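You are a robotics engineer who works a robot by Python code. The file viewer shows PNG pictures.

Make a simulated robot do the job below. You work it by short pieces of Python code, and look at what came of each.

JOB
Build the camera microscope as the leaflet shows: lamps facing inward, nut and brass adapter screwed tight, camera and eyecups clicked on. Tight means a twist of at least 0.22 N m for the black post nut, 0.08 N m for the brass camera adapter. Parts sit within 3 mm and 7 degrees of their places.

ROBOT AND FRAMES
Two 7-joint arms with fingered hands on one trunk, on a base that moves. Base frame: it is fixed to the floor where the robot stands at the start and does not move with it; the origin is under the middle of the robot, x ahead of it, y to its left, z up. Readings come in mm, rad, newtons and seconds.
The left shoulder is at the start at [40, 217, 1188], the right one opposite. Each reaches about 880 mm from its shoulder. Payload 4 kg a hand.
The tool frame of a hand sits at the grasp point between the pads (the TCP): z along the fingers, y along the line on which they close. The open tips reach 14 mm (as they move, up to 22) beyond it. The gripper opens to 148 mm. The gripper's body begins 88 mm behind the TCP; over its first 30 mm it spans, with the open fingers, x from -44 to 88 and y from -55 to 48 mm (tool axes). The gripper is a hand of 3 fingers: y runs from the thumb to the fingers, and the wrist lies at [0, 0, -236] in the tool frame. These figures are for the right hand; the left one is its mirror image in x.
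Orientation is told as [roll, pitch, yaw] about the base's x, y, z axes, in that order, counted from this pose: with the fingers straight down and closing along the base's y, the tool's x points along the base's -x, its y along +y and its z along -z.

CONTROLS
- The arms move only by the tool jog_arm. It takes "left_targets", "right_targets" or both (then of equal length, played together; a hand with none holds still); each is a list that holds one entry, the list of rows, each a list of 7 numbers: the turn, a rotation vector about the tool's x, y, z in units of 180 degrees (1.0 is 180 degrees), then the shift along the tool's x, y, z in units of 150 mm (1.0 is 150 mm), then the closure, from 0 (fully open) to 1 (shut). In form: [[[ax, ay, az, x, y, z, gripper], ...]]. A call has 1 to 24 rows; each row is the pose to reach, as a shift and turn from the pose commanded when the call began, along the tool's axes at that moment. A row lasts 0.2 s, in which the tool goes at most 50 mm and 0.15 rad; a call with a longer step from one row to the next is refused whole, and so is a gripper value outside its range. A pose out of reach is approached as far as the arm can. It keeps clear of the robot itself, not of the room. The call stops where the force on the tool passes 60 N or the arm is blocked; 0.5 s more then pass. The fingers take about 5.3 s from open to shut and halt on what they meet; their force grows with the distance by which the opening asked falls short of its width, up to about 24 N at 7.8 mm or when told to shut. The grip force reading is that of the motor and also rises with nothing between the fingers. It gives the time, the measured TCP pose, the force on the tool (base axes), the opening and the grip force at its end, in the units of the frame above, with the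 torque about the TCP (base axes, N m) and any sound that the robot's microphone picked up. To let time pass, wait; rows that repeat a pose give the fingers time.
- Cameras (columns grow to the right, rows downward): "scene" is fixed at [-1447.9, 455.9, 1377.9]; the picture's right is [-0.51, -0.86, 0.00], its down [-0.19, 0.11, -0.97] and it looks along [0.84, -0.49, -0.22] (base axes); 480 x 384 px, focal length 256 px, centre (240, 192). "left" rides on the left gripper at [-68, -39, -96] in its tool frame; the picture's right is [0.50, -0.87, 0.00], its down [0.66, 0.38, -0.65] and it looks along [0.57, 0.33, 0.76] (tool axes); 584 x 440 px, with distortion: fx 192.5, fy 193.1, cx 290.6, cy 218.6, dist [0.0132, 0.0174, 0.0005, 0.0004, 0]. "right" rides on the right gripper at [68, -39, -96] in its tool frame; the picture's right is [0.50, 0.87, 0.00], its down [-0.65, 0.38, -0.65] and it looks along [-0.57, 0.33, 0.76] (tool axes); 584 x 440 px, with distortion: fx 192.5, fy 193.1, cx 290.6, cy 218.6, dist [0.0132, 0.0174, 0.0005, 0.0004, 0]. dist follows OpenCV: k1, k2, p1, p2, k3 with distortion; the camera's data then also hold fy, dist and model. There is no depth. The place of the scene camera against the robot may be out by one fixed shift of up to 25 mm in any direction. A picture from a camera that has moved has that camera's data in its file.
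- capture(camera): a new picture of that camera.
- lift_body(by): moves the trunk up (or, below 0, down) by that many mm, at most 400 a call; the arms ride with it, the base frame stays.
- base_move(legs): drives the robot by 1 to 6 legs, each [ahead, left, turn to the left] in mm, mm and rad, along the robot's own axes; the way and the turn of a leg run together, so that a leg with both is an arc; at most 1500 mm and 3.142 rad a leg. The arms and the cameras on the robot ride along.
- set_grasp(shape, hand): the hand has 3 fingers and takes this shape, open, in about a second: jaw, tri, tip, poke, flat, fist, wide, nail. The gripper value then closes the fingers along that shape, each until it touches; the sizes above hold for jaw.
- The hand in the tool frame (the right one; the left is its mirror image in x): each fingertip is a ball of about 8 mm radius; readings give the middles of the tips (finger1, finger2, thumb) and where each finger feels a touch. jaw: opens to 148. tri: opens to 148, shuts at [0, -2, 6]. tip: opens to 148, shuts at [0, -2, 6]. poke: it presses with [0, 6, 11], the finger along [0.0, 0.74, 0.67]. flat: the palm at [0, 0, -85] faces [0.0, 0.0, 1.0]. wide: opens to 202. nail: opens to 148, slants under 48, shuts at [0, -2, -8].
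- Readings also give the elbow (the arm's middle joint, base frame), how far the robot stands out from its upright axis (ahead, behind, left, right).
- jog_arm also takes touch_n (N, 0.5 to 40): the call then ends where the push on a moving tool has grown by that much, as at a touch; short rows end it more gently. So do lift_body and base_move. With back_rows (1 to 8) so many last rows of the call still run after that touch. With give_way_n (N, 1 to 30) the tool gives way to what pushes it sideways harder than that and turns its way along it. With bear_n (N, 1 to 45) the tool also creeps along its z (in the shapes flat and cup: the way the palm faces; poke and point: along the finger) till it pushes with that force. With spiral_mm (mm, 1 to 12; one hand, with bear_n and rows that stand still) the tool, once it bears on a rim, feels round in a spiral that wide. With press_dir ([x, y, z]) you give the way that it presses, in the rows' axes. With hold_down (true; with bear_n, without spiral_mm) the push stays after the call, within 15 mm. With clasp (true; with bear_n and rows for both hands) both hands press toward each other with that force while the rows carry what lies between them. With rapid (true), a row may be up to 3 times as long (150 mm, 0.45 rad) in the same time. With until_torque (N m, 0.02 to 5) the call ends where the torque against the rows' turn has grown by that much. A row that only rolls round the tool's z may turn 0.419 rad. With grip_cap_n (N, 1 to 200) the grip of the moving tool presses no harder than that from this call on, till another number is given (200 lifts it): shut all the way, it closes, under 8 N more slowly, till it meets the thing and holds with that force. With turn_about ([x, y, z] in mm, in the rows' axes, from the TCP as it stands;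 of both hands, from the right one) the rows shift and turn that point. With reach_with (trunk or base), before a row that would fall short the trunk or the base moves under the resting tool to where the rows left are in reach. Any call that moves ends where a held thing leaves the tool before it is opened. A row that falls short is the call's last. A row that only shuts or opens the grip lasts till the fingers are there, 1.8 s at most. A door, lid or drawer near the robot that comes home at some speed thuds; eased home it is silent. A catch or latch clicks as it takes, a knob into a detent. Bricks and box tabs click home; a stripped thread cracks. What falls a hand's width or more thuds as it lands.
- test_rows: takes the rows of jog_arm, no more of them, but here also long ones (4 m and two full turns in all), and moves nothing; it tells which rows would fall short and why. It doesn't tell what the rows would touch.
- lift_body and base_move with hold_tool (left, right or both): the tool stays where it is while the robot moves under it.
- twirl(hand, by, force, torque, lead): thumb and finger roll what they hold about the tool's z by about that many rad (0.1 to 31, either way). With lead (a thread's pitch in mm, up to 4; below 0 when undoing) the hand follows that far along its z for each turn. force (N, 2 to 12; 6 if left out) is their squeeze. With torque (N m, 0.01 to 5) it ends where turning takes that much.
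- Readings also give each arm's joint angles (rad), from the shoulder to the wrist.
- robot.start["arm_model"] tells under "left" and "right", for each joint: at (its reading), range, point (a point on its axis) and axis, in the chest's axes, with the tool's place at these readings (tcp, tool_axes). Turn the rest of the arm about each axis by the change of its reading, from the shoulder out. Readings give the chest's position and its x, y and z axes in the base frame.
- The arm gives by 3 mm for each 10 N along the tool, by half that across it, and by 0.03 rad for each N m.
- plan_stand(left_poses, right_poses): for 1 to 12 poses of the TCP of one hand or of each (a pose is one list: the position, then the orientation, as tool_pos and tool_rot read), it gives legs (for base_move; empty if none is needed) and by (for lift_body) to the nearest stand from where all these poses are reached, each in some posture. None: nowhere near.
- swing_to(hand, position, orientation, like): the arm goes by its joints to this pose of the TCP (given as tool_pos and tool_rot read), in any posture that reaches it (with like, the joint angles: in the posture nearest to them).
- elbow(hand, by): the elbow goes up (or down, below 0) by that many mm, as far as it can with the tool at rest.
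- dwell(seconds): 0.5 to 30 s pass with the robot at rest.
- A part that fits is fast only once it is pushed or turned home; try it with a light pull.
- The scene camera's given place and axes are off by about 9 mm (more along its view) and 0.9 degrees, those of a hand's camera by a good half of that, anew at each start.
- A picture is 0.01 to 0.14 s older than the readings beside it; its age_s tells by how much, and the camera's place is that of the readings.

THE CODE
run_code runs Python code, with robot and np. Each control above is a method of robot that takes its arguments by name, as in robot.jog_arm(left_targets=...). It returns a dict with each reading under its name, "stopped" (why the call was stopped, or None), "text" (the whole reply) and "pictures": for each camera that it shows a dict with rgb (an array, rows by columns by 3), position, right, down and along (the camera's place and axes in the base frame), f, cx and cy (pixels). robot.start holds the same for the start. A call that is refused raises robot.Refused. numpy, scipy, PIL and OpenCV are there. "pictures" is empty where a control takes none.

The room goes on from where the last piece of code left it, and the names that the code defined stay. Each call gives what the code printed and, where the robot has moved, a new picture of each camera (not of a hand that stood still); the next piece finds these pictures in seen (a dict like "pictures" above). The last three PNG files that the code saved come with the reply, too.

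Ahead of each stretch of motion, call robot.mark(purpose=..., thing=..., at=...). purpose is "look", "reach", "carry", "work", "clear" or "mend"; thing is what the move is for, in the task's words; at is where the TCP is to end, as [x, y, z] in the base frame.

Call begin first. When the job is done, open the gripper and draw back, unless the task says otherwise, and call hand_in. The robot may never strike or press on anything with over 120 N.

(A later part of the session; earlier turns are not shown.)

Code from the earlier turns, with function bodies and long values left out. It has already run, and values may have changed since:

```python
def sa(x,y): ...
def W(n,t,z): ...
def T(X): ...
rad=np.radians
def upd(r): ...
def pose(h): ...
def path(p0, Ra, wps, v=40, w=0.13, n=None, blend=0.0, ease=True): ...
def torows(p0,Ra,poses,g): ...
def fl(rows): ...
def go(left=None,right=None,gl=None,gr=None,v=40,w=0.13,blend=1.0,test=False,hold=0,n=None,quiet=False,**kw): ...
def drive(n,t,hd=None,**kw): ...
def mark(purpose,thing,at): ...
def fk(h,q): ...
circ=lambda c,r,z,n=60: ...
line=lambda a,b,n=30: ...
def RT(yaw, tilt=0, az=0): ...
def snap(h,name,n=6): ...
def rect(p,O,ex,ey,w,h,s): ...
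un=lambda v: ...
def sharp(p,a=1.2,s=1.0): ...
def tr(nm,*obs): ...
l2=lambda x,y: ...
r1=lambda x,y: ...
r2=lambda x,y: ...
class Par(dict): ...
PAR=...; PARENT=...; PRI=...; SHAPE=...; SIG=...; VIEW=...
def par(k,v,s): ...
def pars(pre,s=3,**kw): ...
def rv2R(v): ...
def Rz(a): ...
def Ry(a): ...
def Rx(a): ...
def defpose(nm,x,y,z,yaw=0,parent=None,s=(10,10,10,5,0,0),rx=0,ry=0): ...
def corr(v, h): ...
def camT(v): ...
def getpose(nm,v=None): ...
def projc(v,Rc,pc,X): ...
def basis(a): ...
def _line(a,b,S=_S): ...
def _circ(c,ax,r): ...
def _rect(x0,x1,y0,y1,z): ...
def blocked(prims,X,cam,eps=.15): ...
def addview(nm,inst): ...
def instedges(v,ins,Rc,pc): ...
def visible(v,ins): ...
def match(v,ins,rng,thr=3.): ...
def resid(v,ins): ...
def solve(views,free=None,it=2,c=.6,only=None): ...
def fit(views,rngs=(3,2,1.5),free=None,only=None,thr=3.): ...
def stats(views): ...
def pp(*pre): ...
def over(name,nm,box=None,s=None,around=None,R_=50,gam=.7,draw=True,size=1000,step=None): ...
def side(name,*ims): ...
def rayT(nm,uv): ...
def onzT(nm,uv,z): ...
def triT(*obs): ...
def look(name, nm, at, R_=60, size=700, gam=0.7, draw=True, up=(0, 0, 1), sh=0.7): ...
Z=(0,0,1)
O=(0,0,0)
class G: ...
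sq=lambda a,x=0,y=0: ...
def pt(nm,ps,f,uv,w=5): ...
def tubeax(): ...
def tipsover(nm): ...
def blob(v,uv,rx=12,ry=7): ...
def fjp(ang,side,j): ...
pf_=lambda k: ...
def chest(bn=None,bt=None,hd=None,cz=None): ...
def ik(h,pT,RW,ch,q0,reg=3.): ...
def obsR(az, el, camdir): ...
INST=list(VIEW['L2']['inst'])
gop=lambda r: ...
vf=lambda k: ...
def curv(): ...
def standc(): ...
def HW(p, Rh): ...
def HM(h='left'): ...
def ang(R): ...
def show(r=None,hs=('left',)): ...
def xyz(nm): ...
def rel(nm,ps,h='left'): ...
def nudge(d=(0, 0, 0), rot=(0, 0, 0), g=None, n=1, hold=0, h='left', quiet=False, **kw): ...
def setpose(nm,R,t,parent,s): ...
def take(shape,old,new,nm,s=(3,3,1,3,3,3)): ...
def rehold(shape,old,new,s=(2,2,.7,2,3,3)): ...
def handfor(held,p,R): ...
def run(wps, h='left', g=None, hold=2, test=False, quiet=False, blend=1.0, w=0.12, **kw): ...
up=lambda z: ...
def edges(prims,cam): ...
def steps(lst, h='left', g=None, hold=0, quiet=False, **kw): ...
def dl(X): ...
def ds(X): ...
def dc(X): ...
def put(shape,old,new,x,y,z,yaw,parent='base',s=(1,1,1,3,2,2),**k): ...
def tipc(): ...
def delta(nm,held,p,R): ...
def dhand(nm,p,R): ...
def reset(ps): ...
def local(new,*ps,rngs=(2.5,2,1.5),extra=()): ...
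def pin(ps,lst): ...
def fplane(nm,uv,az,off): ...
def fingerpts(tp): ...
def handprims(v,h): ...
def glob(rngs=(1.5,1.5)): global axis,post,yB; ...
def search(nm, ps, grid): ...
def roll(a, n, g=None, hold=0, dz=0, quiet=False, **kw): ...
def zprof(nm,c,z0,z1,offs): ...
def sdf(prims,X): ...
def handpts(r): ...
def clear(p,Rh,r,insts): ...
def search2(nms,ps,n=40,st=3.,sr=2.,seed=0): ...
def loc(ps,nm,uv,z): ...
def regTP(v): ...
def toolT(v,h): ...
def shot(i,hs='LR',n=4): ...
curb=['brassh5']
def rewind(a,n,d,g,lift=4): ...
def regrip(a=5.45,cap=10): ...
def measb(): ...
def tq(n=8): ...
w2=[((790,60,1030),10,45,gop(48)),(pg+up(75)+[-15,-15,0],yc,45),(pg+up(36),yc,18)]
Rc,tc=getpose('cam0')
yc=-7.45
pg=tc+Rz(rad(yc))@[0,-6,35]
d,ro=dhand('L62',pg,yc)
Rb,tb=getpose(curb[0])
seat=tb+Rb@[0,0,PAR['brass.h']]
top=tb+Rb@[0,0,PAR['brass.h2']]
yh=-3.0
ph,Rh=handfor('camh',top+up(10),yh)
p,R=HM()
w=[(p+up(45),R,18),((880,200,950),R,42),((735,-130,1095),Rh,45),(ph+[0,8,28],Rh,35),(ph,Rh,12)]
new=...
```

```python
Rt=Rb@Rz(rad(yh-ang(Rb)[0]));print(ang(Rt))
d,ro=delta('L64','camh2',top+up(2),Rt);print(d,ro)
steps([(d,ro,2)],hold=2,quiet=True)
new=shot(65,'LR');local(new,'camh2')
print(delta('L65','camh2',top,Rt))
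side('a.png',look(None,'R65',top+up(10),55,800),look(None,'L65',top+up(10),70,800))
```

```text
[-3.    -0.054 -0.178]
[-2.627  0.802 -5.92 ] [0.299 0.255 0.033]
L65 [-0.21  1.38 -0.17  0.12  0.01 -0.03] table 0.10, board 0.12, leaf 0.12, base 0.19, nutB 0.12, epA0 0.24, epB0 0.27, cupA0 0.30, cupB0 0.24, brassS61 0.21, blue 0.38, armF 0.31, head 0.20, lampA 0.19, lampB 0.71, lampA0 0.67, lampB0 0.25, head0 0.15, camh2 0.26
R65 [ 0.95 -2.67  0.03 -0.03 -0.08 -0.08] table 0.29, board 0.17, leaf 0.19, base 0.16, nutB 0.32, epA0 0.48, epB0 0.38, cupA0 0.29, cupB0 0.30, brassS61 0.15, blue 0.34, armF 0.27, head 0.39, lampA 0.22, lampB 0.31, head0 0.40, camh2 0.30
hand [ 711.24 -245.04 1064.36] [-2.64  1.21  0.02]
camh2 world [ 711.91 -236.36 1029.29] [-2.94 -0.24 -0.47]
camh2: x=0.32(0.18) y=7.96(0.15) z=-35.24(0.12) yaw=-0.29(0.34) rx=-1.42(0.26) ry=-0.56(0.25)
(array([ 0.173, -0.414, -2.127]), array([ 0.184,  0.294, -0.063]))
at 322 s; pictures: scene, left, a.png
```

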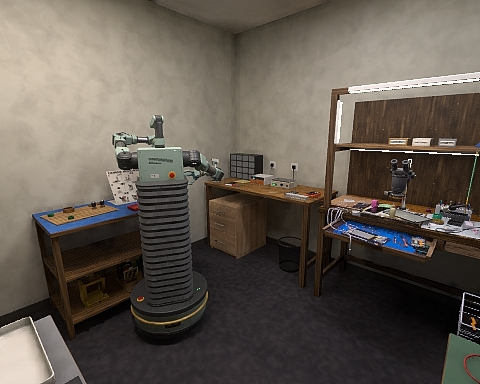

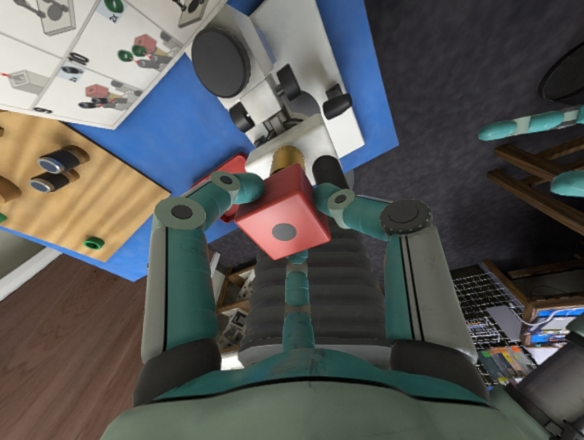

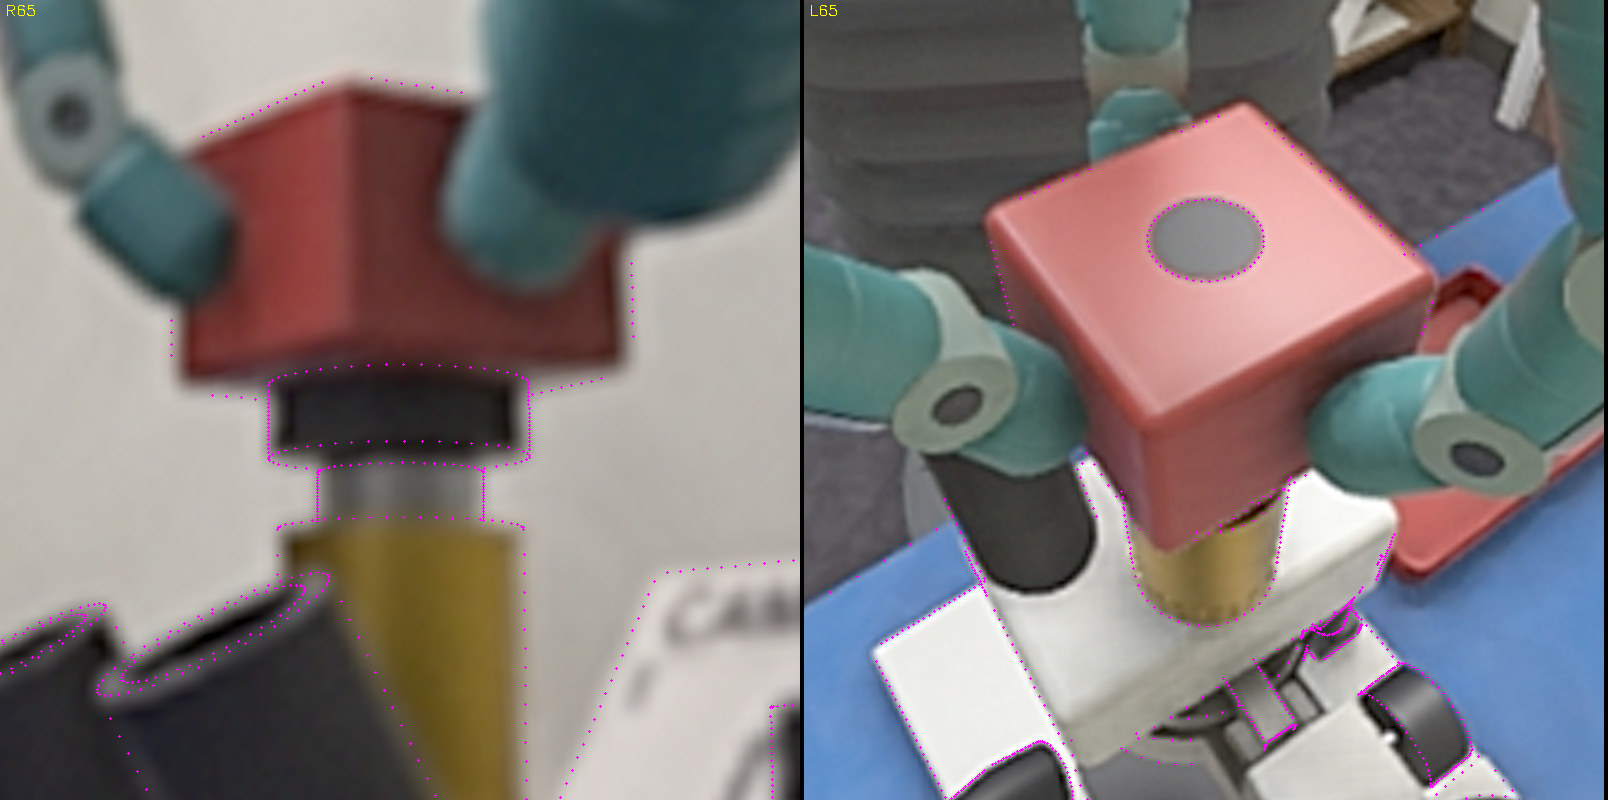

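```python
d,ro=delta('L65','camh2',top,Rt)
mark('work','camera',HW(*handfor('camh2',seat,Rt))[0])
r=steps([(d,ro,1),(d+up(-10),ro,5)],hold=2,touch_n=5)
print(r['text'][:600])
rehold('cam','camh2','camh3');new=shot(66,'LR');local(new,'camh3')
print(delta('L66','camh3',seat,Rt))
side('a.png',look(None,'R66',top+up(10),55,800),look(None,'L66',top+up(10),70,800))
```

```text
t 324.2 stopped: None
  left [ 711.9 -245.  1052.4] yaw,rx,ry [-2.51  1.33  0.29] F [ 1.3 -0.5  3. ] Tq [-0.05 -0.    0.01] w 42.0 gf 17.8 
    q [1.92, 0.271, -1.752, 1.576, -1.803, 1.824, -0.403] tips [[-29.0, 16.0, 5.0], [28.3, 17.1, 5.0], [0.4, -20.5, 3.7]]
   left_mean force : [1.17, -0.37, 2.48]
   left_touch : [[-25.1, 15.9, 5.2], [22.4, 16.2, 4.6], [0.7, -15.3, 4.3]]
   right_mean force : [0.0, -0.1, 0.41]
   left joints allow a turn about the tool's z of : [2.618, -3.84]
   heard : snap
t: 324.2
left_tool_pos: [753.0, -17.7, 1052.4]
left_tool_rot: [0.023, 0.006, 0.264]
left_ft_force: [1.4, -0.1, 3.0]
left_mean force: [1.17, -0.37, 2.48]
left_torque: [-0.05, -0.02, 0.01]
left_grip_width: 42.0
left_finger_force: 17.8
left_shape: jaw
left_fingertips: [[-29.0, 16.0, 5.0], [28.3, 17.1, 5.0], [0.4, -20.5, 3.7]]
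left_touch: [[-25.1, 15.9, 5.2], [22.4, 16.2, 4.6], [0.7, -15.3, 4.3]]
left_joint angles: [1.92, 0.271, -1.752, 1.576, -1.803, 1.824, -0.403]
left_elbow: [696.7, 255.5, 1305.9]
right_tool_pos: [729.1, -235.7, 971.9]
right_tool_rot: [1.37, 0.514, -0.105]
right_ft_force: [0.2,
L66 [-0.18  0.53 -0.82  0.02  0.08  0.03] table 0.10, board 0.13, leaf 0.11, base 0.19, nutB 0.14, epA0 0.31, epB0 0.24, cupA0 0.32, cupB0 0.64, brassS61 0.23, blue 0.26, armF 0.33, head 0.20, lampA 0.17, lampB 0.86, head0 0.13, camh3 0.24
R66 [ 0.81 -2.58  0.14 -0.04 -0.09 -0.09] table 0.32, board 0.19, leaf 0.18, base 0.15, nutB 0.32, epA0 0.46, epB0 0.40, cupA0 0.29, cupB0 0.32, brassS61 0.20, blue 0.33, armF 0.27, head 0.40, lampA 0.22, lampB 0.31, head0 0.33, camh3 0.23
hand [ 710.98 -245.8  1054.12] [-2.48  1.36  0.36]
camh3 world [ 711.29 -236.67 1019.14] [-3.17 -0.49 -0.01]
camh3: x=0.18(0.18) y=8.31(0.16) z=-35.19(0.12) yaw=-0.70(0.35) rx=-1.82(0.27) ry=-0.45(0.25)
(array([ 0.567, -0.262,  0.234]), array([ 0.432, -0.168,  0.173]))
at 324 s; pictures: scene, left, a.png
```

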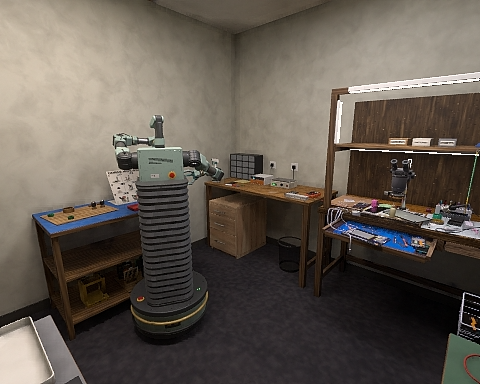

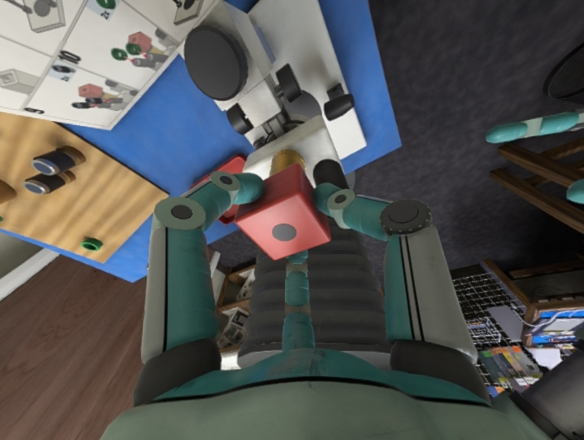

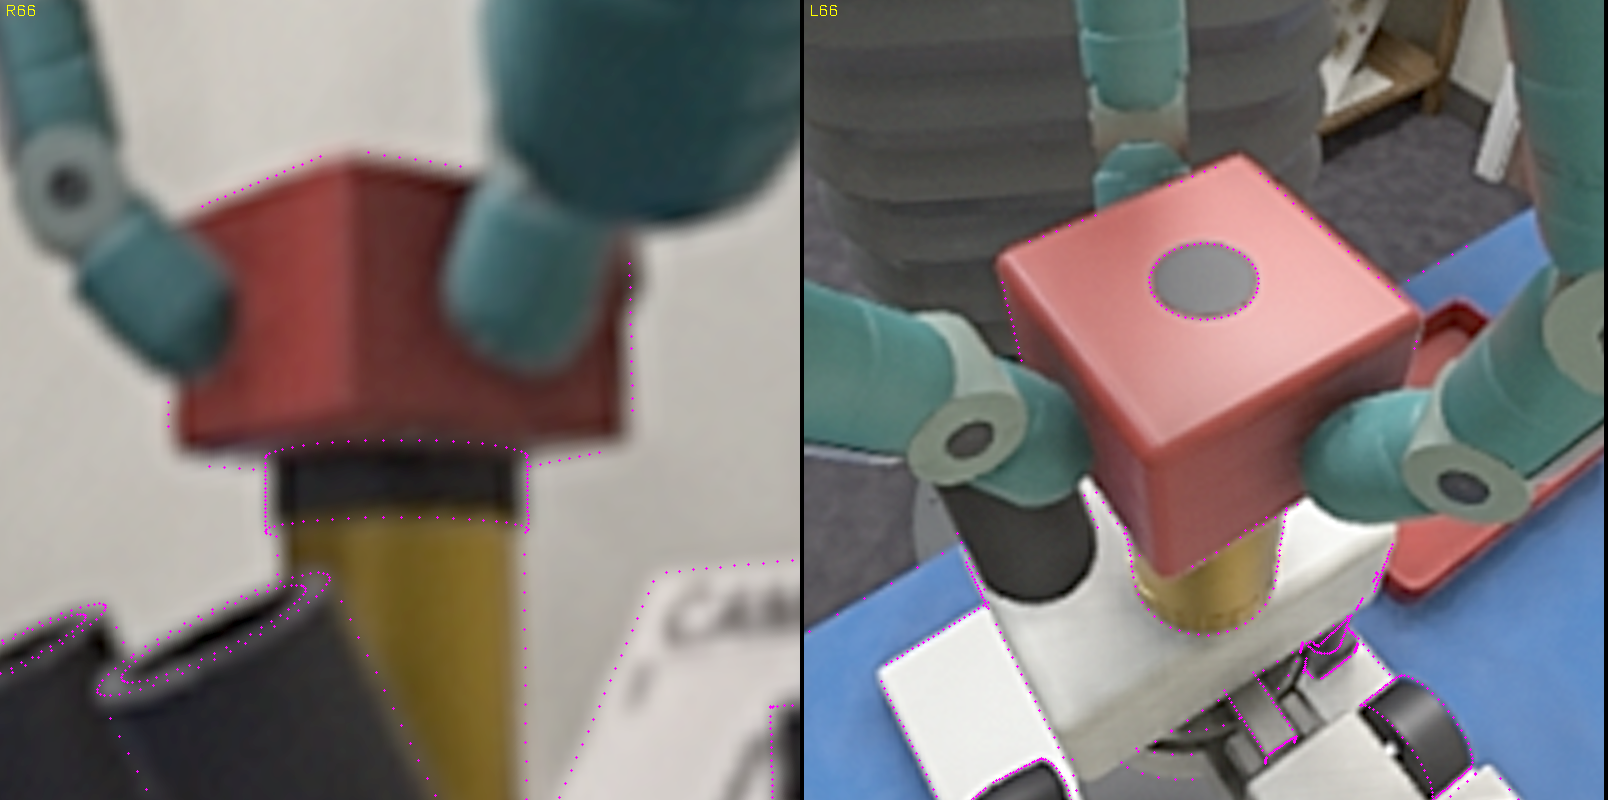

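```python
r=steps([((0.2,-0.3,2.2),(0,0,0),2)],hold=3)
rehold('cam','camh3','camh4');new=shot(67,'LR');local(new,'camh4')
side('a.png',look(None,'R67',top+up(-10),75,800),look(None,'L67',top+up(10),70,800))
```

```text
t 325.3 stopped: None
  left [ 711.9 -245.1 1052.5] yaw,rx,ry [-2.51  1.33  0.29] F [ 2.3 -0.3 -1.8] Tq [-0.07  0.01 -0.04] w 42.0 gf 18.6 
    q [1.92, 0.271, -1.752, 1.576, -1.803, 1.826, -0.401] tips [[-29.0, 16.0, 5.0], [28.3, 17.1, 5.0], [0.4, -20.5, 3.7]]
   left_mean force : [2.13, 0.38, -0.4]
   left_touch : [[-25.2, 16.1, 5.0], [23.0, 16.4, 5.4], [-0.6, -15.2, 5.5]]
   right_mean force : [-0.17, 0.08, 0.0]
   left joints allow a turn about the tool's z of : [2.618, -3.84]
L67 [-0.1   0.53 -0.86  0.02  0.09  0.03] table 0.10, board 0.14, leaf 0.11, base 0.21, nutB 0.13, epA0 0.29, epB0 0.25, cupA0 0.33, cupB0 0.52, brassS61 0.19, blue 0.24, armF 0.32, head 0.21, lampA 0.17, lampB 0.79, head0 0.10, camh4 0.24
R67 [ 0.91 -2.57  0.05 -0.03 -0.09 -0.09] table 0.29, board 0.19, leaf 0.18, base 0.15, nutB 0.32, epA0 0.52, epB0 0.41, cupA0 0.30, cupB0 0.31, brassS61 0.21, blue 0.33, armF 0.28, head 0.38, lampA 0.21, lampB 0.32, head0 0.34, camh4 0.21
hand [ 711.   -246.   1054.07] [-2.47  1.36  0.37]
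camh4 world [ 711.44 -236.76 1018.94] [-3.2  -0.42 -0.19]
camh4: x=0.30(0.18) y=8.43(0.16) z=-35.34(0.12) yaw=-0.72(0.36) rx=-1.75(0.27) ry=-0.64(0.25)
at 325 s; pictures: scene, a.png
```

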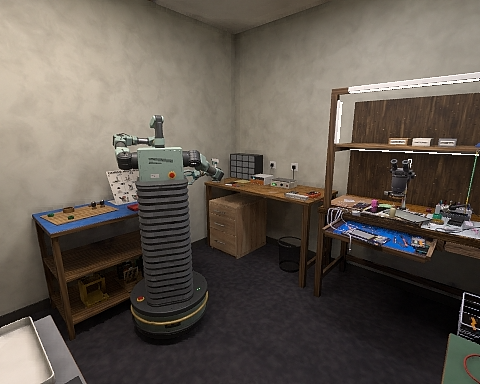

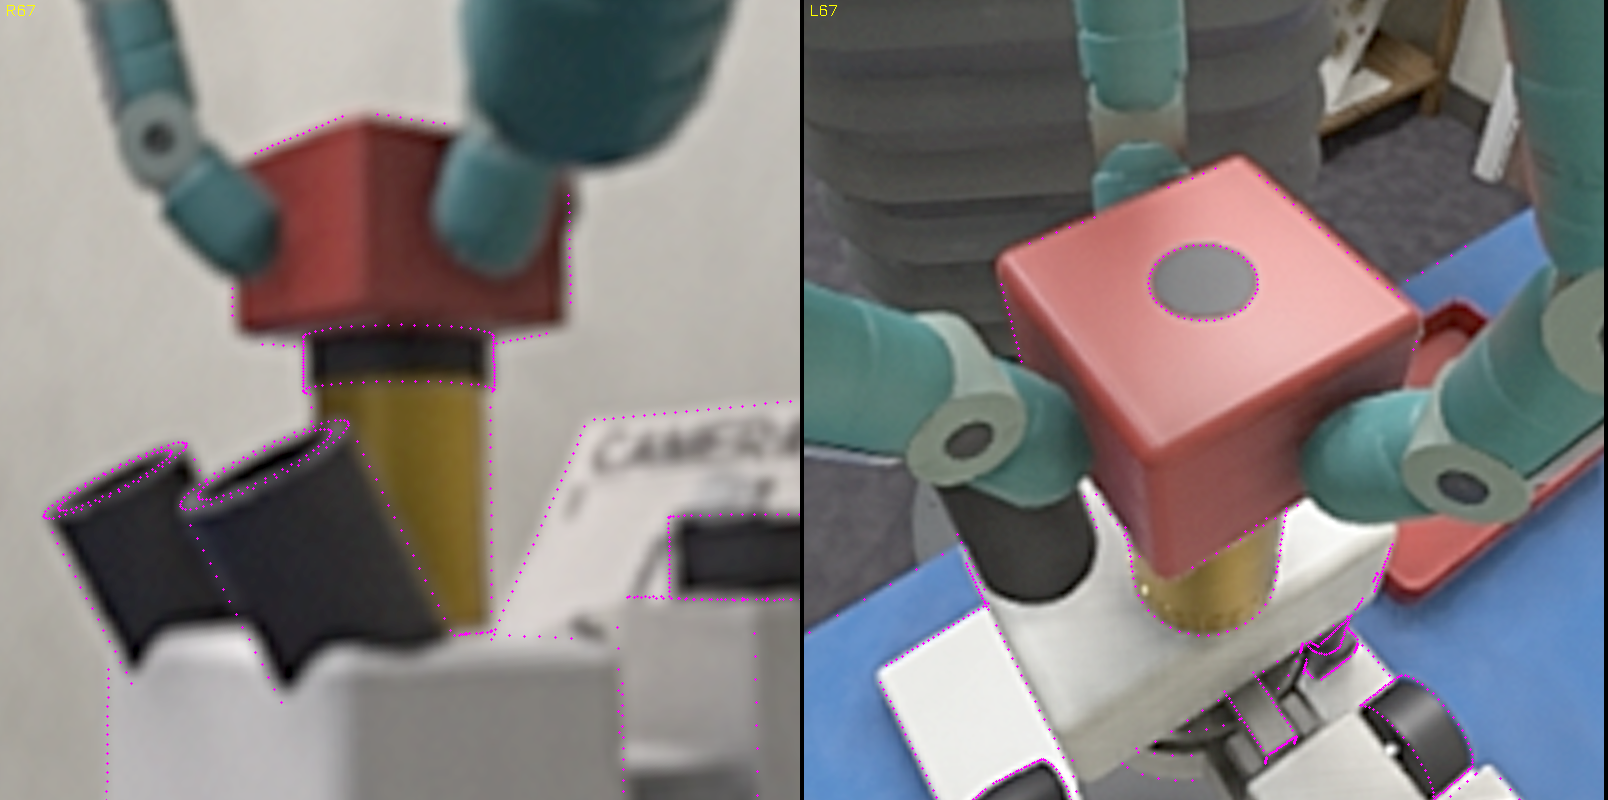

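```python
r=steps([((0.4,0,2.2),(0,0,0),2)],hold=3)
new=shot(68,'LR');local(new,'camh4')
side('a.png',look(None,'R68',top+up(-30),95,800),look(None,'L68',top+up(10),70,800))
```

```text
t 326.4 stopped: None
  left [ 711.  -245.1 1054.6] yaw,rx,ry [-2.45  1.34  0.4 ] F [-0.   0.5 -8.1] Tq [-0.13  0.02  0.  ] w 41.8 gf 18.6 
    q [1.922, 0.274, -1.751, 1.58, -1.801, 1.824, -0.401] tips [[-29.0, 16.0, 5.0], [28.3, 17.1, 5.0], [0.0, -19.8, 5.3]]
   left_mean force : [-0.23, -0.72, -6.95]
   left_touch : [[-24.1, 15.9, 5.3], [23.5, 15.4, 4.7], [-0.2, -15.6, 5.1]]
   right_mean force : [0.17, -0.22, -0.08]
   left joints allow a turn about the tool's z of : [2.443, -4.014]
L68 [-0.23  1.29 -0.59 -0.02  0.13 -0.01] table 0.10, board 0.12, leaf 0.12, base 0.19, nutB 0.15, epA0 0.30, epB0 0.23, cupA0 0.33, brassS61 0.29, blue 0.21, armF 0.35, head 0.23, lampA 0.17, lampB 0.81, head0 0.09, camh4 0.24
R68 [ 0.95 -2.69  0.03 -0.03 -0.08 -0.08] table 0.30, board 0.18, leaf 0.18, base 0.16, nutB 0.31, epA0 0.56, epB0 0.44, cupA0 0.29, cupB0 0.32, brassS61 0.28, blue 0.33, armF 0.26, head 0.39, lampA 0.21, lampB 0.35, head0 0.40, camh4 0.21
hand [ 711.08 -245.54 1054.78] [-2.46  1.32  0.53]
camh4 world [ 711.47 -236.59 1019.09] [-2.96 -0.6  -0.17]
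camh4: x=0.38(0.18) y=8.16(0.15) z=-35.88(0.12) yaw=-0.50(0.36) rx=-1.88(0.26) ry=-0.78(0.25)
at 326 s; pictures: scene, a.png
```

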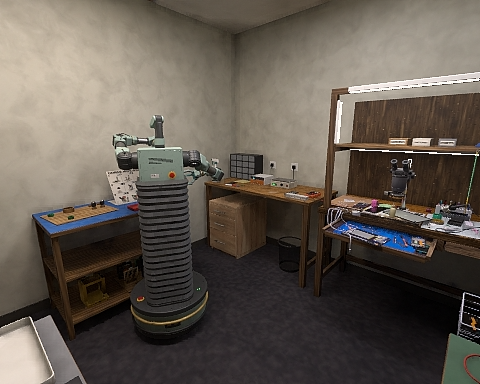

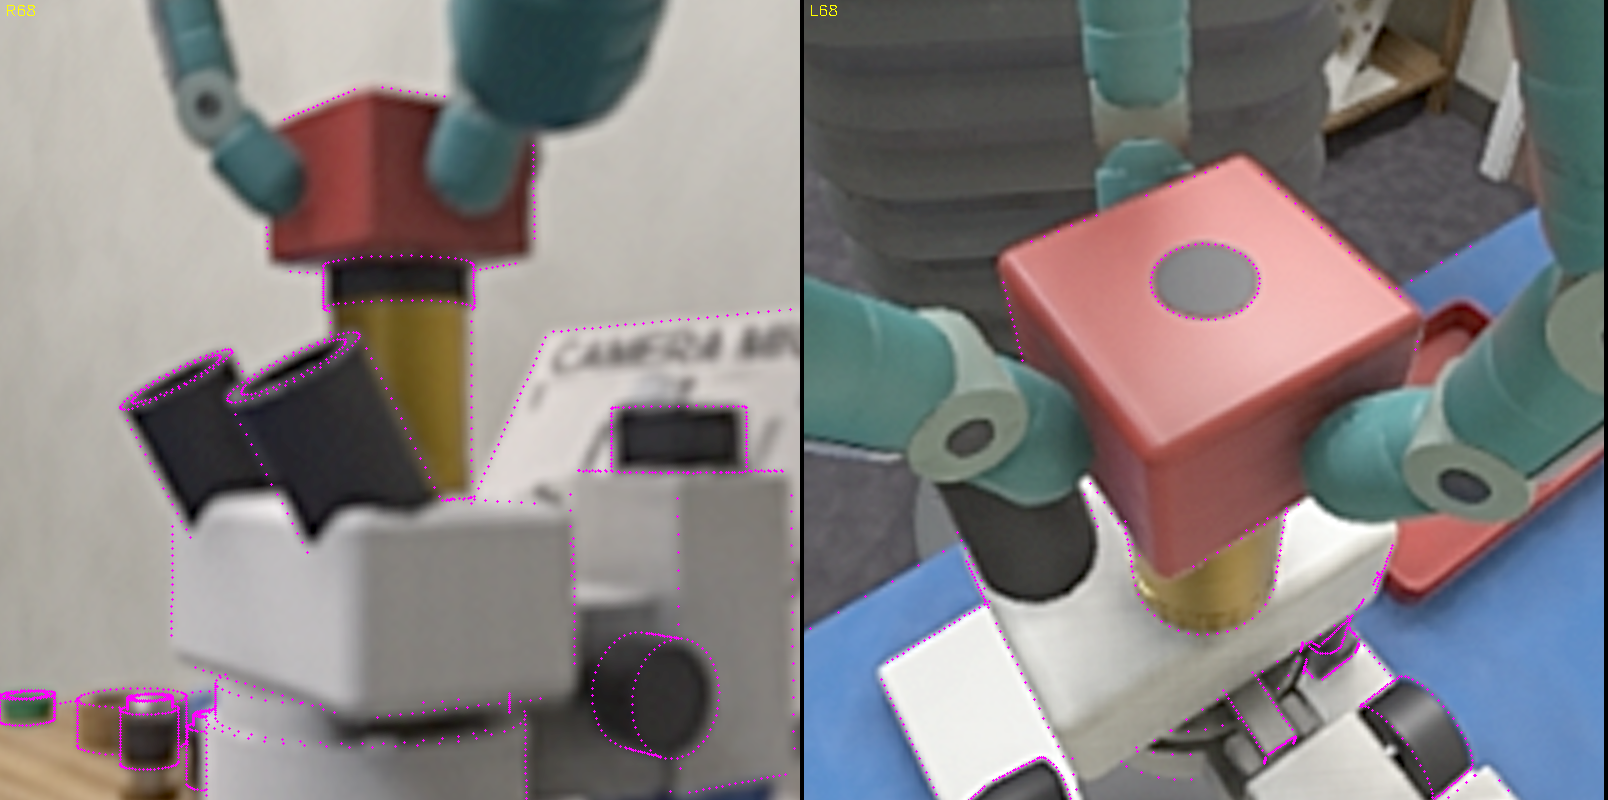

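```python
for nm in ['L44','L45','L46','L52','L53','L64','L65']:
    l=VIEW[nm]['last'];print(nm,l.get('left_mean force'),l['left_ft_force'])
for i in (64,65,66,68):
    local([f'L{i}',f'R{i}'],'head','armF')
Ra,ta=getpose('armF');Rh_,th_=getpose('head');print('head in arm',Ra.T@(th_-ta),ang(Ra.T@Rh_))
pp('arm.')
```

```text
L44 [0.28, -0.77, 0.12] [0.0, -0.4, -6.9]
L45 [-0.03, -0.03, -6.99] [-0.7, -0.8, -6.0]
L46 [-0.03, -0.03, -6.99] [-0.3, 0.1, -6.8]
L52 [0.04, -0.09, -1.13] [-0.6, 0.1, -1.1]
L53 [0.31, -0.11, -0.91] [0.0, 0.3, -1.1]
L64 [-0.22, -0.11, -1.33] [-0.6, 0.1, -1.4]
L65 [0.31, -0.2, -1.0] [-0.9, 0.4, 0.0]
L64 [-0.12  1.4   0.08 -0.    0.1   0.  ] table 0.07, board 0.13, leaf 0.11, base 0.19, nutB 0.17, epA0 0.26, epB0 0.22, camh2 0.33, cupA0 0.30, cupB0 0.28, brassS61 0.19, blue 0.33, lampA 0.22, lampB 0.83, lampA0 0.40, lampB0 0.16, head0 0.12, armF 0.31, head 0.17
R64 [ 0.98 -2.64  0.07 -0.04 -0.07 -0.09] table 0.31, board 0.19, leaf 0.19, base 0.16, nutB 0.35, epA0 0.54, epB0 0.41, camh2 0.23, cupA0 0.30, cupB0 0.32, brassS61 0.22, blue 0.33, lampA 0.22, lampB 0.29, head0 0.36, armF 0.25, head 0.38
hand [ 714.1  -246.48 1070.17] [-2.62  1.08 -0.01]
head world [ 701.42 -236.29  874.12] [-3.98 -0.31  0.18]
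head: x=-0.11(0.17) y=2.83(0.20) z=74.51(0.13) yaw=-3.17(0.14) rx=-0.32(0.12) ry=0.18(0.10)
armF world [ 801.61 -240.59  899.56] [-2.18  0.01 -0.03]
armF: x=100.13(0.11) y=-0.04(0.09) z=99.95(0.22) yaw=-1.36(0.09) rx=0.01(0.09) ry=-0.03(0.11)
L65 [-0.23  1.4  -0.07  0.11  0.03 -0.04] table 0.09, board 0.12, leaf 0.11, base 0.18, nutB 0.12, epA0 0.24, epB0 0.26, camh2 0.26, cupA0 0.30, cupB0 0.24, brassS61 0.23, blue 0.40, lampA 0.21, lampB 0.74, lampA0 0.67, lampB0 0.26, head0 0.16, armF 0.26, head 0.18
R65 [ 0.84 -2.68  0.2  -0.05 -0.08 -0.08] table 0.31, board 0.18, leaf 0.19, base 0.16, nutB 0.34, epA0 0.48, epB0 0.37, camh2 0.30, cupA0 0.28, cupB0 0.31, brassS61 0.15, blue 0.33, lampA 0.21, lampB 0.29, head0 0.41, armF 0.25, head 0.37
hand [ 711.22 -245.02 1064.46] [-2.66  1.2   0.04]
head world [ 701.37 -236.23  874.1 ] [-4.01 -0.28  0.19]
head: x=-0.16(0.17) y=2.89(0.20) z=74.49(0.13) yaw=-3.19(0.13) rx=-0.28(0.12) ry=0.19(0.09)
armF world [ 801.6  -240.61  899.58] [-2.21 -0.03 -0.06]
armF: x=100.12(0.10) y=-0.06(0.09) z=99.97(0.19) yaw=-1.39(0.08) rx=-0.03(0.08) ry=-0.06(0.09)
L66 [-0.22  0.57 -0.76  0.02  0.09  0.02] table 0.09, board 0.13, leaf 0.11, base 0.18, nutB 0.17, epA0 0.30, epB0 0.24, camh3 0.24, cupA0 0.34, cupB0 0.67, brassS61 0.22, blue 0.27, lampA 0.19, lampB 0.81, head0 0.14, armF 0.29, head 0.18
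R66 [ 0.69 -2.54  0.23 -0.05 -0.1  -0.1 ] table 0.32, board 0.19, leaf 0.17, base 0.15, nutB 0.33, epA0 0.48, epB0 0.40, camh3 0.23, cupA0 0.28, cupB0 0.32, brassS61 0.17, blue 0.28, lampA 0.22, lampB 0.31, head0 0.32, armF 0.24, head 0.40
hand [ 710.94 -245.77 1054.18] [-2.49  1.35  0.38]
head world [ 701.31 -236.21  873.95] [-3.9  -0.3   0.23]
head: x=-0.22(0.20) y=2.92(0.20) z=74.34(0.14) yaw=-3.08(0.13) rx=-0.31(0.13) ry=0.22(0.12)
armF world [ 801.59 -240.58  899.44] [-2.18 -0.06 -0.05]
armF: x=100.11(0.10) y=-0.03(0.08) z=99.83(0.19) yaw=-1.36(0.08) rx=-0.06(0.08) ry=-0.05(0.09)
L68 [-0.24  1.32 -0.48 -0.02  0.15 -0.02] table 0.09, board 0.12, leaf 0.12, base 0.18, nutB 0.14, epA0 0.30, epB0 0.23, camh4 0.24, cupA0 0.34, cupB0 0.66, brassS61 0.24, blue 0.27, lampA 0.18, lampB 0.79, head0 0.11, armF 0.31, head 0.18
R68 [ 0.8  -2.66  0.19 -0.05 -0.08 -0.1 ] table 0.34, board 0.18, leaf 0.18, base 0.15, nutB 0.33, epA0 0.55, epB0 0.42, camh4 0.20, cupA0 0.28, cupB0 0.33, brassS61 0.22, blue 0.34, lampA 0.22, lampB 0.35, head0 0.38, armF 0.21, head 0.39
hand [ 711.07 -245.51 1054.89] [-2.47  1.31  0.55]
head world [ 701.47 -236.31  874.03] [-3.78 -0.42  0.13]
head: x=-0.06(0.20) y=2.81(0.20) z=74.42(0.14) yaw=-2.96(0.14) rx=-0.42(0.13) ry=0.12(0.13)
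armF world [ 801.61 -240.59  899.46] [-2.23 -0.02 -0.02]
armF: x=100.13(0.10) y=-0.03(0.09) z=99.85(0.20) yaw=-1.42(0.08) rx=-0.02(0.08) ry=-0.02(0.09)
head in arm [-100.236    0.378  -25.387] [-1.544 -0.398  0.132]
arm. a=20.73(0.03) b=20.73(0.03) h=79.87(0.07) hole=12.71(0.02) rx=-99.95(0.07) ro=36.79(0.03) ri=28.43(0.03) rz=25.07(0.07) rz0=0.01(0.11) bx=-50.00(4.00) bw=17.50(4.00) bz=50.00(4.00) kx=-38.03(0.05) kz=27.90(0.09) kr=13.88(0.03) k0=23.91(0.04) k1=37.66(0.04)
at 326 s; pictures: none, as the robot has not moved
```

```python
p,R=HM()
mark('clear','camera',HW(p+up(50),R)[0])
steps([((0,0,-2.0),(0,0,0),1)],quiet=True)
nudge(g=gop(45),hold=2)
Rh_,th_=getpose('head');Rc,tc=getpose('camh4',VIEW['L68']);Rb,tb=getpose(curb[0])
setpose('camF',Rh_.T@Rc,Rh_.T@(tc-th_),'head',(1,1,1,2,1,1));INST[INST.index(('cam','camh4'))]=('cam','camF')
print(PARENT[curb[0]])
new=shot(69,'LR');local(new,'head','camF',curb[0])
side('a.png',look(None,'R69',top+up(-30),95,800),look(None,'L69',top+up(10),70,800))
def tube(s,v=None):
    R,t=getpose('head');return t+R@[PAR['head.tx'],s*PAR['head.ty'],PAR['head.tz']],R@Ry(rad(-PAR['head.ta']))
HI2=[('head','head'),('cam','camF'),('brass',curb[0])]
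for s,ys in((1,(-30,-15,0,15)),(-1,(45,60,75,90,-45,-60))):
    m,Rt=tube(s)
    for y in ys: print(s,y,clear(m+Rt@[0,0,26],Rt@Rz(rad(y)),31,HI2))
```

```text
t 328.4 stopped: None
  left [ 711.3 -245.3 1055.1] yaw,rx,ry [-2.56  1.45  0.28] F [-0.1 -0.1 -0.6] Tq [-0.03 -0.01 -0.04] w 74.2 gf 0.0 
    q [1.922, 0.271, -1.754, 1.573, -1.801, 1.827, -0.408] tips [[-39.3, 21.8, 5.2], [38.7, 23.2, 6.7], [-0.1, -45.3, 5.6]]
   left_mean force : [-0.02, -0.1, -1.16]
   right_mean force : [0.0, 0.06, -0.17]
   left joints allow a turn about the tool's z of : [2.443, -4.014]
head
L69 [-0.02 -0.2  -0.99 -0.04  0.21 -0.  ] table 0.10, board 0.14, leaf 0.13, base 0.18, nutB 0.15, epA0 0.26, epB0 0.23, cupA0 0.26, cupB0 0.39, blue 0.35, armF 0.29, lampA 0.19, lampB 0.80, head0 0.14, camF 0.22, brassS61 0.22, head 0.20
R69 [ 0.84 -2.64  0.16 -0.05 -0.09 -0.09] table 0.40, board 0.18, leaf 0.18, base 0.16, nutB 0.35, epA0 0.55, epB0 0.41, cupA0 0.29, cupB0 0.33, blue 0.33, armF 0.27, lampA 0.21, lampB 0.29, head0 0.34, camF 0.16, brassS61 0.12, head 0.34
hand [ 711.5  -245.64 1055.33] [-2.57  1.41  0.48]
head world [ 701.6  -236.24  874.16] [-3.57 -0.2   0.16]
head: x=0.07(0.22) y=2.89(0.20) z=74.55(0.14) yaw=-2.75(0.13) rx=-0.20(0.14) ry=0.15(0.15)
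camF world [ 711.72 -236.74 1019.06] [-2.86 -0.32 -0.04]
camF: x=9.77(0.23) y=-0.38(0.22) z=144.92(0.16) yaw=0.70(0.29) rx=-0.12(0.26) ry=-0.20(0.27)
brassS61 world [ 712.03 -236.65  973.94] [-3.57 -0.35 -0.05]
brassS61: x=10.18(0.17) y=-0.12(0.17) z=99.81(0.26) rx=-0.14(0.40) ry=-0.22(0.39)
1 -30 [-2.2, 17.7, 17.7, 76.3, 75.3]
1 -15 [8.1, 17.7, 17.7, 75.2, 75.3]
1 0 [16.0, 17.7, 17.6, 78.0, 75.3]
1 15 [17.7, 17.7, 15.4, 80.9, 75.3]
-1 45 [15.4, 17.7, 17.7, 80.9, 75.7]
-1 60 [17.6, 17.7, 15.0, 78.0, 75.7]
-1 75 [17.7, 17.7, 7.0, 75.2, 75.7]
-1 90 [17.7, 17.7, -3.4, 76.4, 75.7]
-1 -45 [7.0, 17.7, 17.7, 113.9, 75.7]
-1 -60 [15.0, 17.6, 17.7, 122.1, 75.7]
at 328 s; pictures: scene, left, a.png
```

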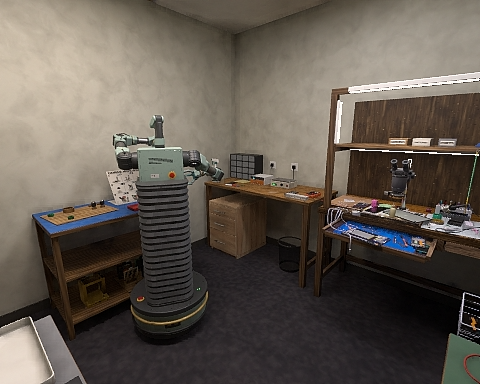

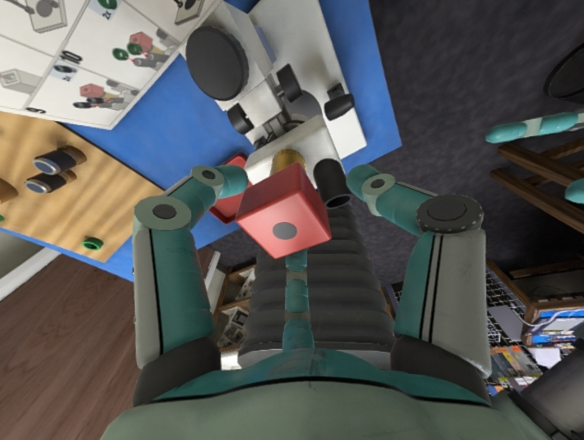

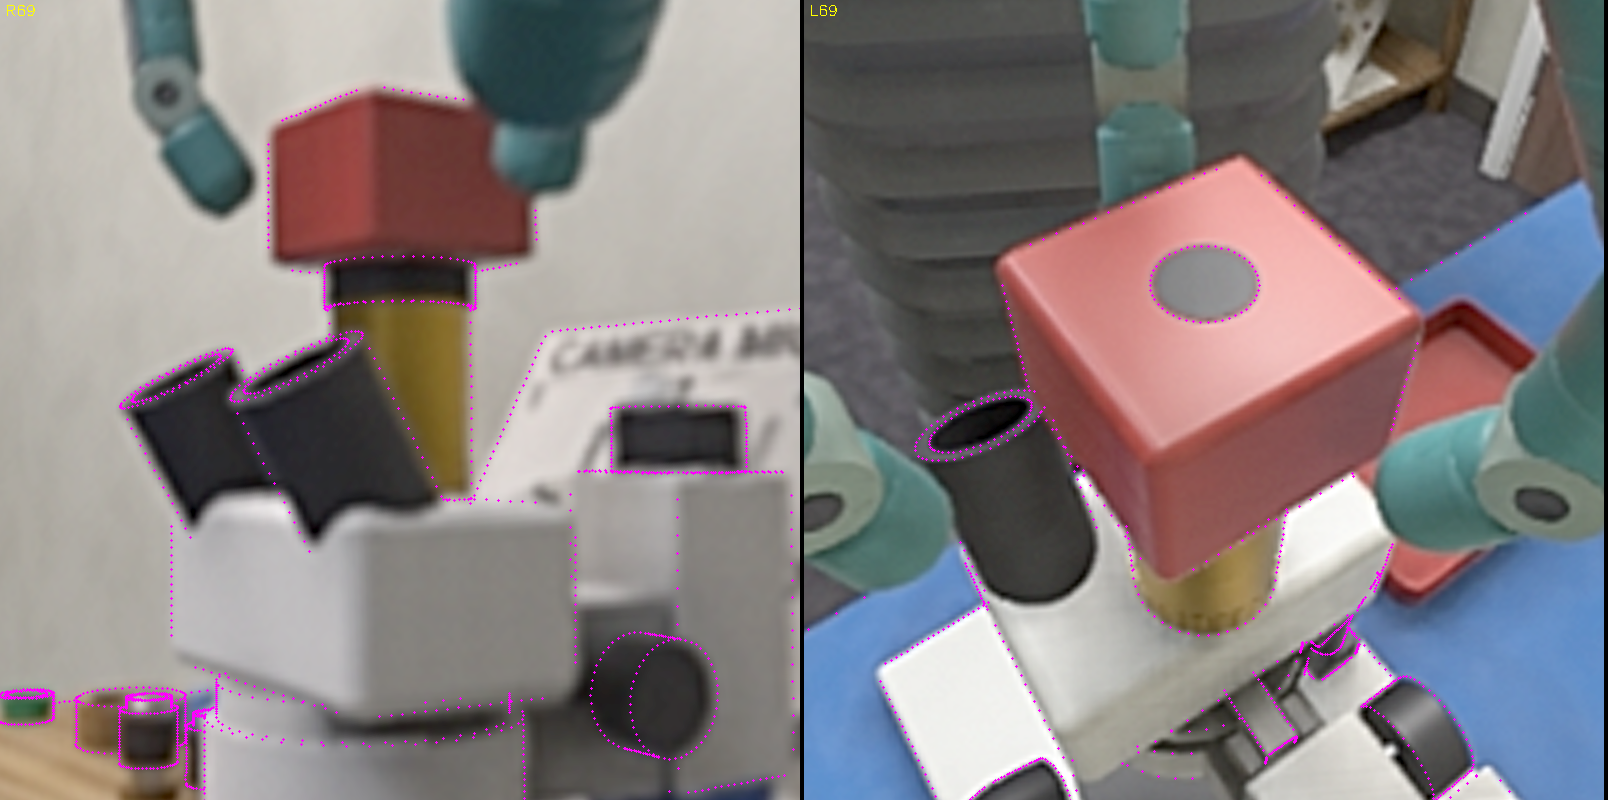

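```python
p,R=HM();ya=10
pg=xyz('epA0')+up(48)
m,Rt=tube(1)
print(run([(p+up(45),R,20),((790,40,1050),5,45),(pg+up(80),ya,45),(pg,ya,18),(pg+up(80),ya,45),(m+Rt@[0,0,90],Rt@Rz(rad(ya)),45),(m+Rt@[0,0,26],Rt@Rz(rad(ya)),15)],test=True))
run([(p+up(45),R,18)],hold=0,quiet=True)
mark('reach','eyepiece',HW(pg,ya)[0])
run([(p+[8,55,52],0,35),((790,40,1050),5,45,gop(36)),(pg+[-10,-12,80],ya,45),(pg+up(36),ya,18)])
new=shot(70,'L');local(new,'epA0')
side('a.png',look(None,'L70',xyz('epA0')+up(30),70,900))
```

```text
38 rows: every row is in reach
True
t 333.8 stopped: None
  left [874.5 160.  870.3] yaw,rx,ry [ 9.99 -0.02  0.11] F [ 0.7  0.7 -0.6] Tq [-0.04  0.02 -0.01] w 56.0 gf 0.0 
    q [1.758, 1.257, -2.072, 1.733, -1.99, 1.473, -0.836] tips [[-31.2, 18.1, 5.7], [31.2, 18.1, 6.1], [-0.4, -36.1, 5.7]]
   left_mean force : [-0.2, 0.34, -0.14]
   right_mean force : [-0.29, -0.02, -0.02]
   left joints allow a turn about the tool's z of : [2.094, -3.84]
L70 [-0.17 -0.28  0.05  0.04  0.05 -0.03] table 0.17, board 0.11, leaf 0.10, base 0.14, epB0 0.24, cupB0 0.37, lampA0 0.20, lampB0 0.13, head0 0.11, epA0 0.27
hand [873.75 159.65 871.79] [9.96 0.02 0.16]
epA0 world [874.1  158.48 787.67] [0. 0. 0.]
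epA0: x=874.10(0.08) y=158.48(0.08)
at 334 s; pictures: scene, left, a.png
```

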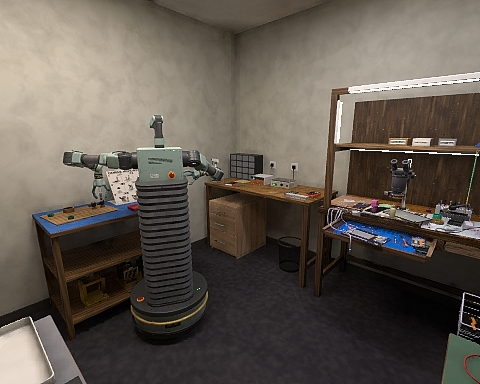

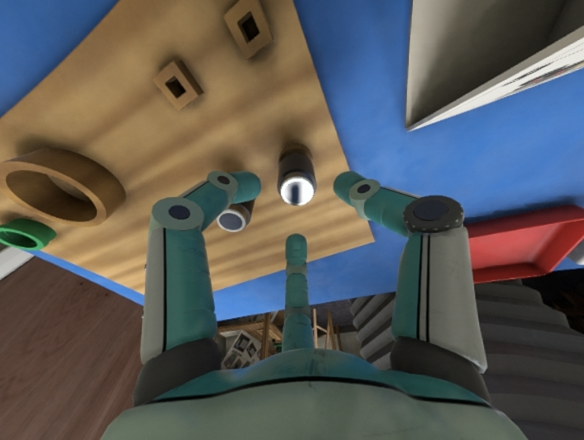

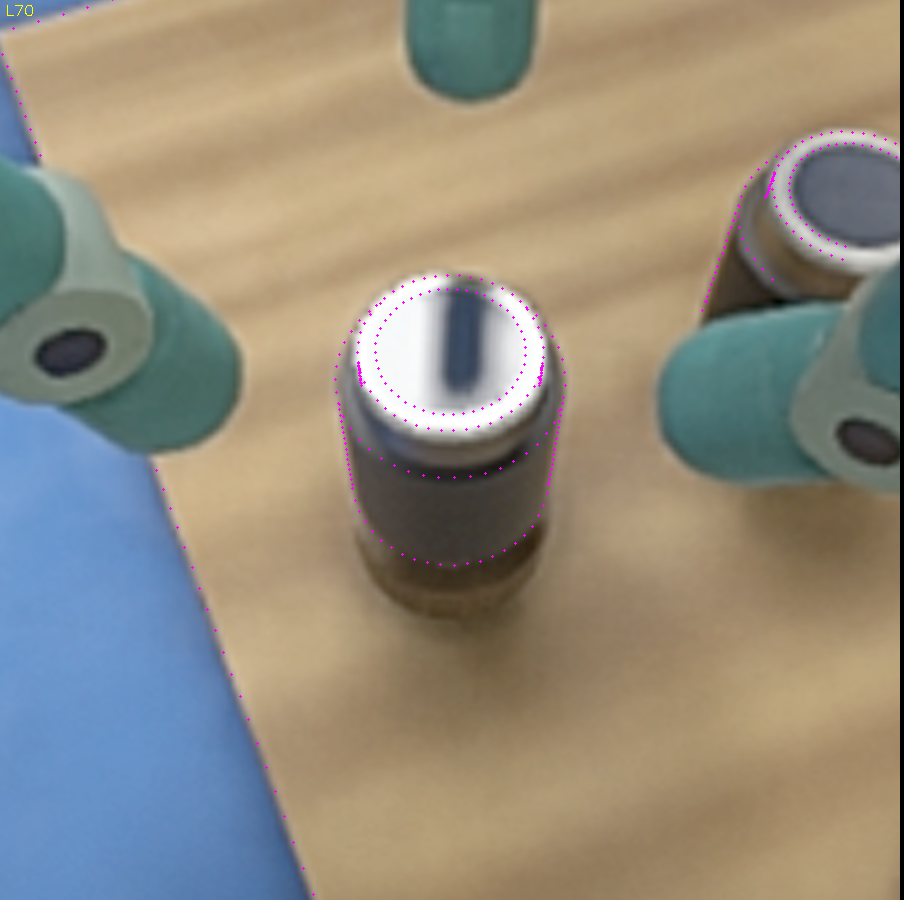

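```python
pg=xyz('epA0')+up(45)
d,ro=dhand('L70',pg,ya);print(d,ro)
steps([(d*[1,1,.3],ro,2),(d,ro,3)],hold=1,quiet=True)
nudge(g=1,n=1,hold=3,grip_cap_n=12)
new=shot(71,'L');take('ep','epA0','epAh','L71',s=(3,3,1,0,3,3));VIEW['L71']['inst']=list(INST);local(new,'epAh')
side('a.png',look(None,'L71',xyz('epA0')+up(30),60,900))
```

```text
[  0.347  -1.164 -39.117] [-0.017 -0.165  0.039]
t 337.9 stopped: None
  left [873.6 157.9 832.4] yaw,rx,ry [ 9.99 -0.04  0.23] F [ 0.7 -0.5 -0.1] Tq [-0.03 -0.01  0.02] w 28.8 gf 10.4 
    q [1.651, 1.225, -2.065, 1.696, -1.981, 1.358, -0.784] tips [[-20.0, 10.8, 5.2], [18.6, 11.8, 4.6], [-0.3, -19.5, 5.3]]
   left_mean force : [-0.02, 0.18, -0.05]
   left_touch : [[-14.5, 8.9, 4.7], [13.4, 9.0, 5.4], [0.4, -14.2, 4.7]]
   right_mean force : [-0.02, -0.07, -0.15]
   left joints allow a turn about the tool's z of : [2.269, -3.84]
L71 [-0.09  0.75  0.17 -0.05  0.05 -0.1 ] table 0.21, board 0.14, leaf 0.11, epB0 0.46, cupB0 1.01, lampA0 0.22, lampB0 0.14, head0 0.10, epAh 0.25
hand [873.25 156.46 833.25] [ 9.89 -0.09  0.27]
epAh world [873.46 158.45 788.37] [-0.1   0.24  0.71]
epAh: x=0.77(0.48) y=1.96(0.30) z=-44.87(0.28) rx=0.40(0.31) ry=0.37(0.40)
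at 338 s; pictures: scene, left, a.png
```

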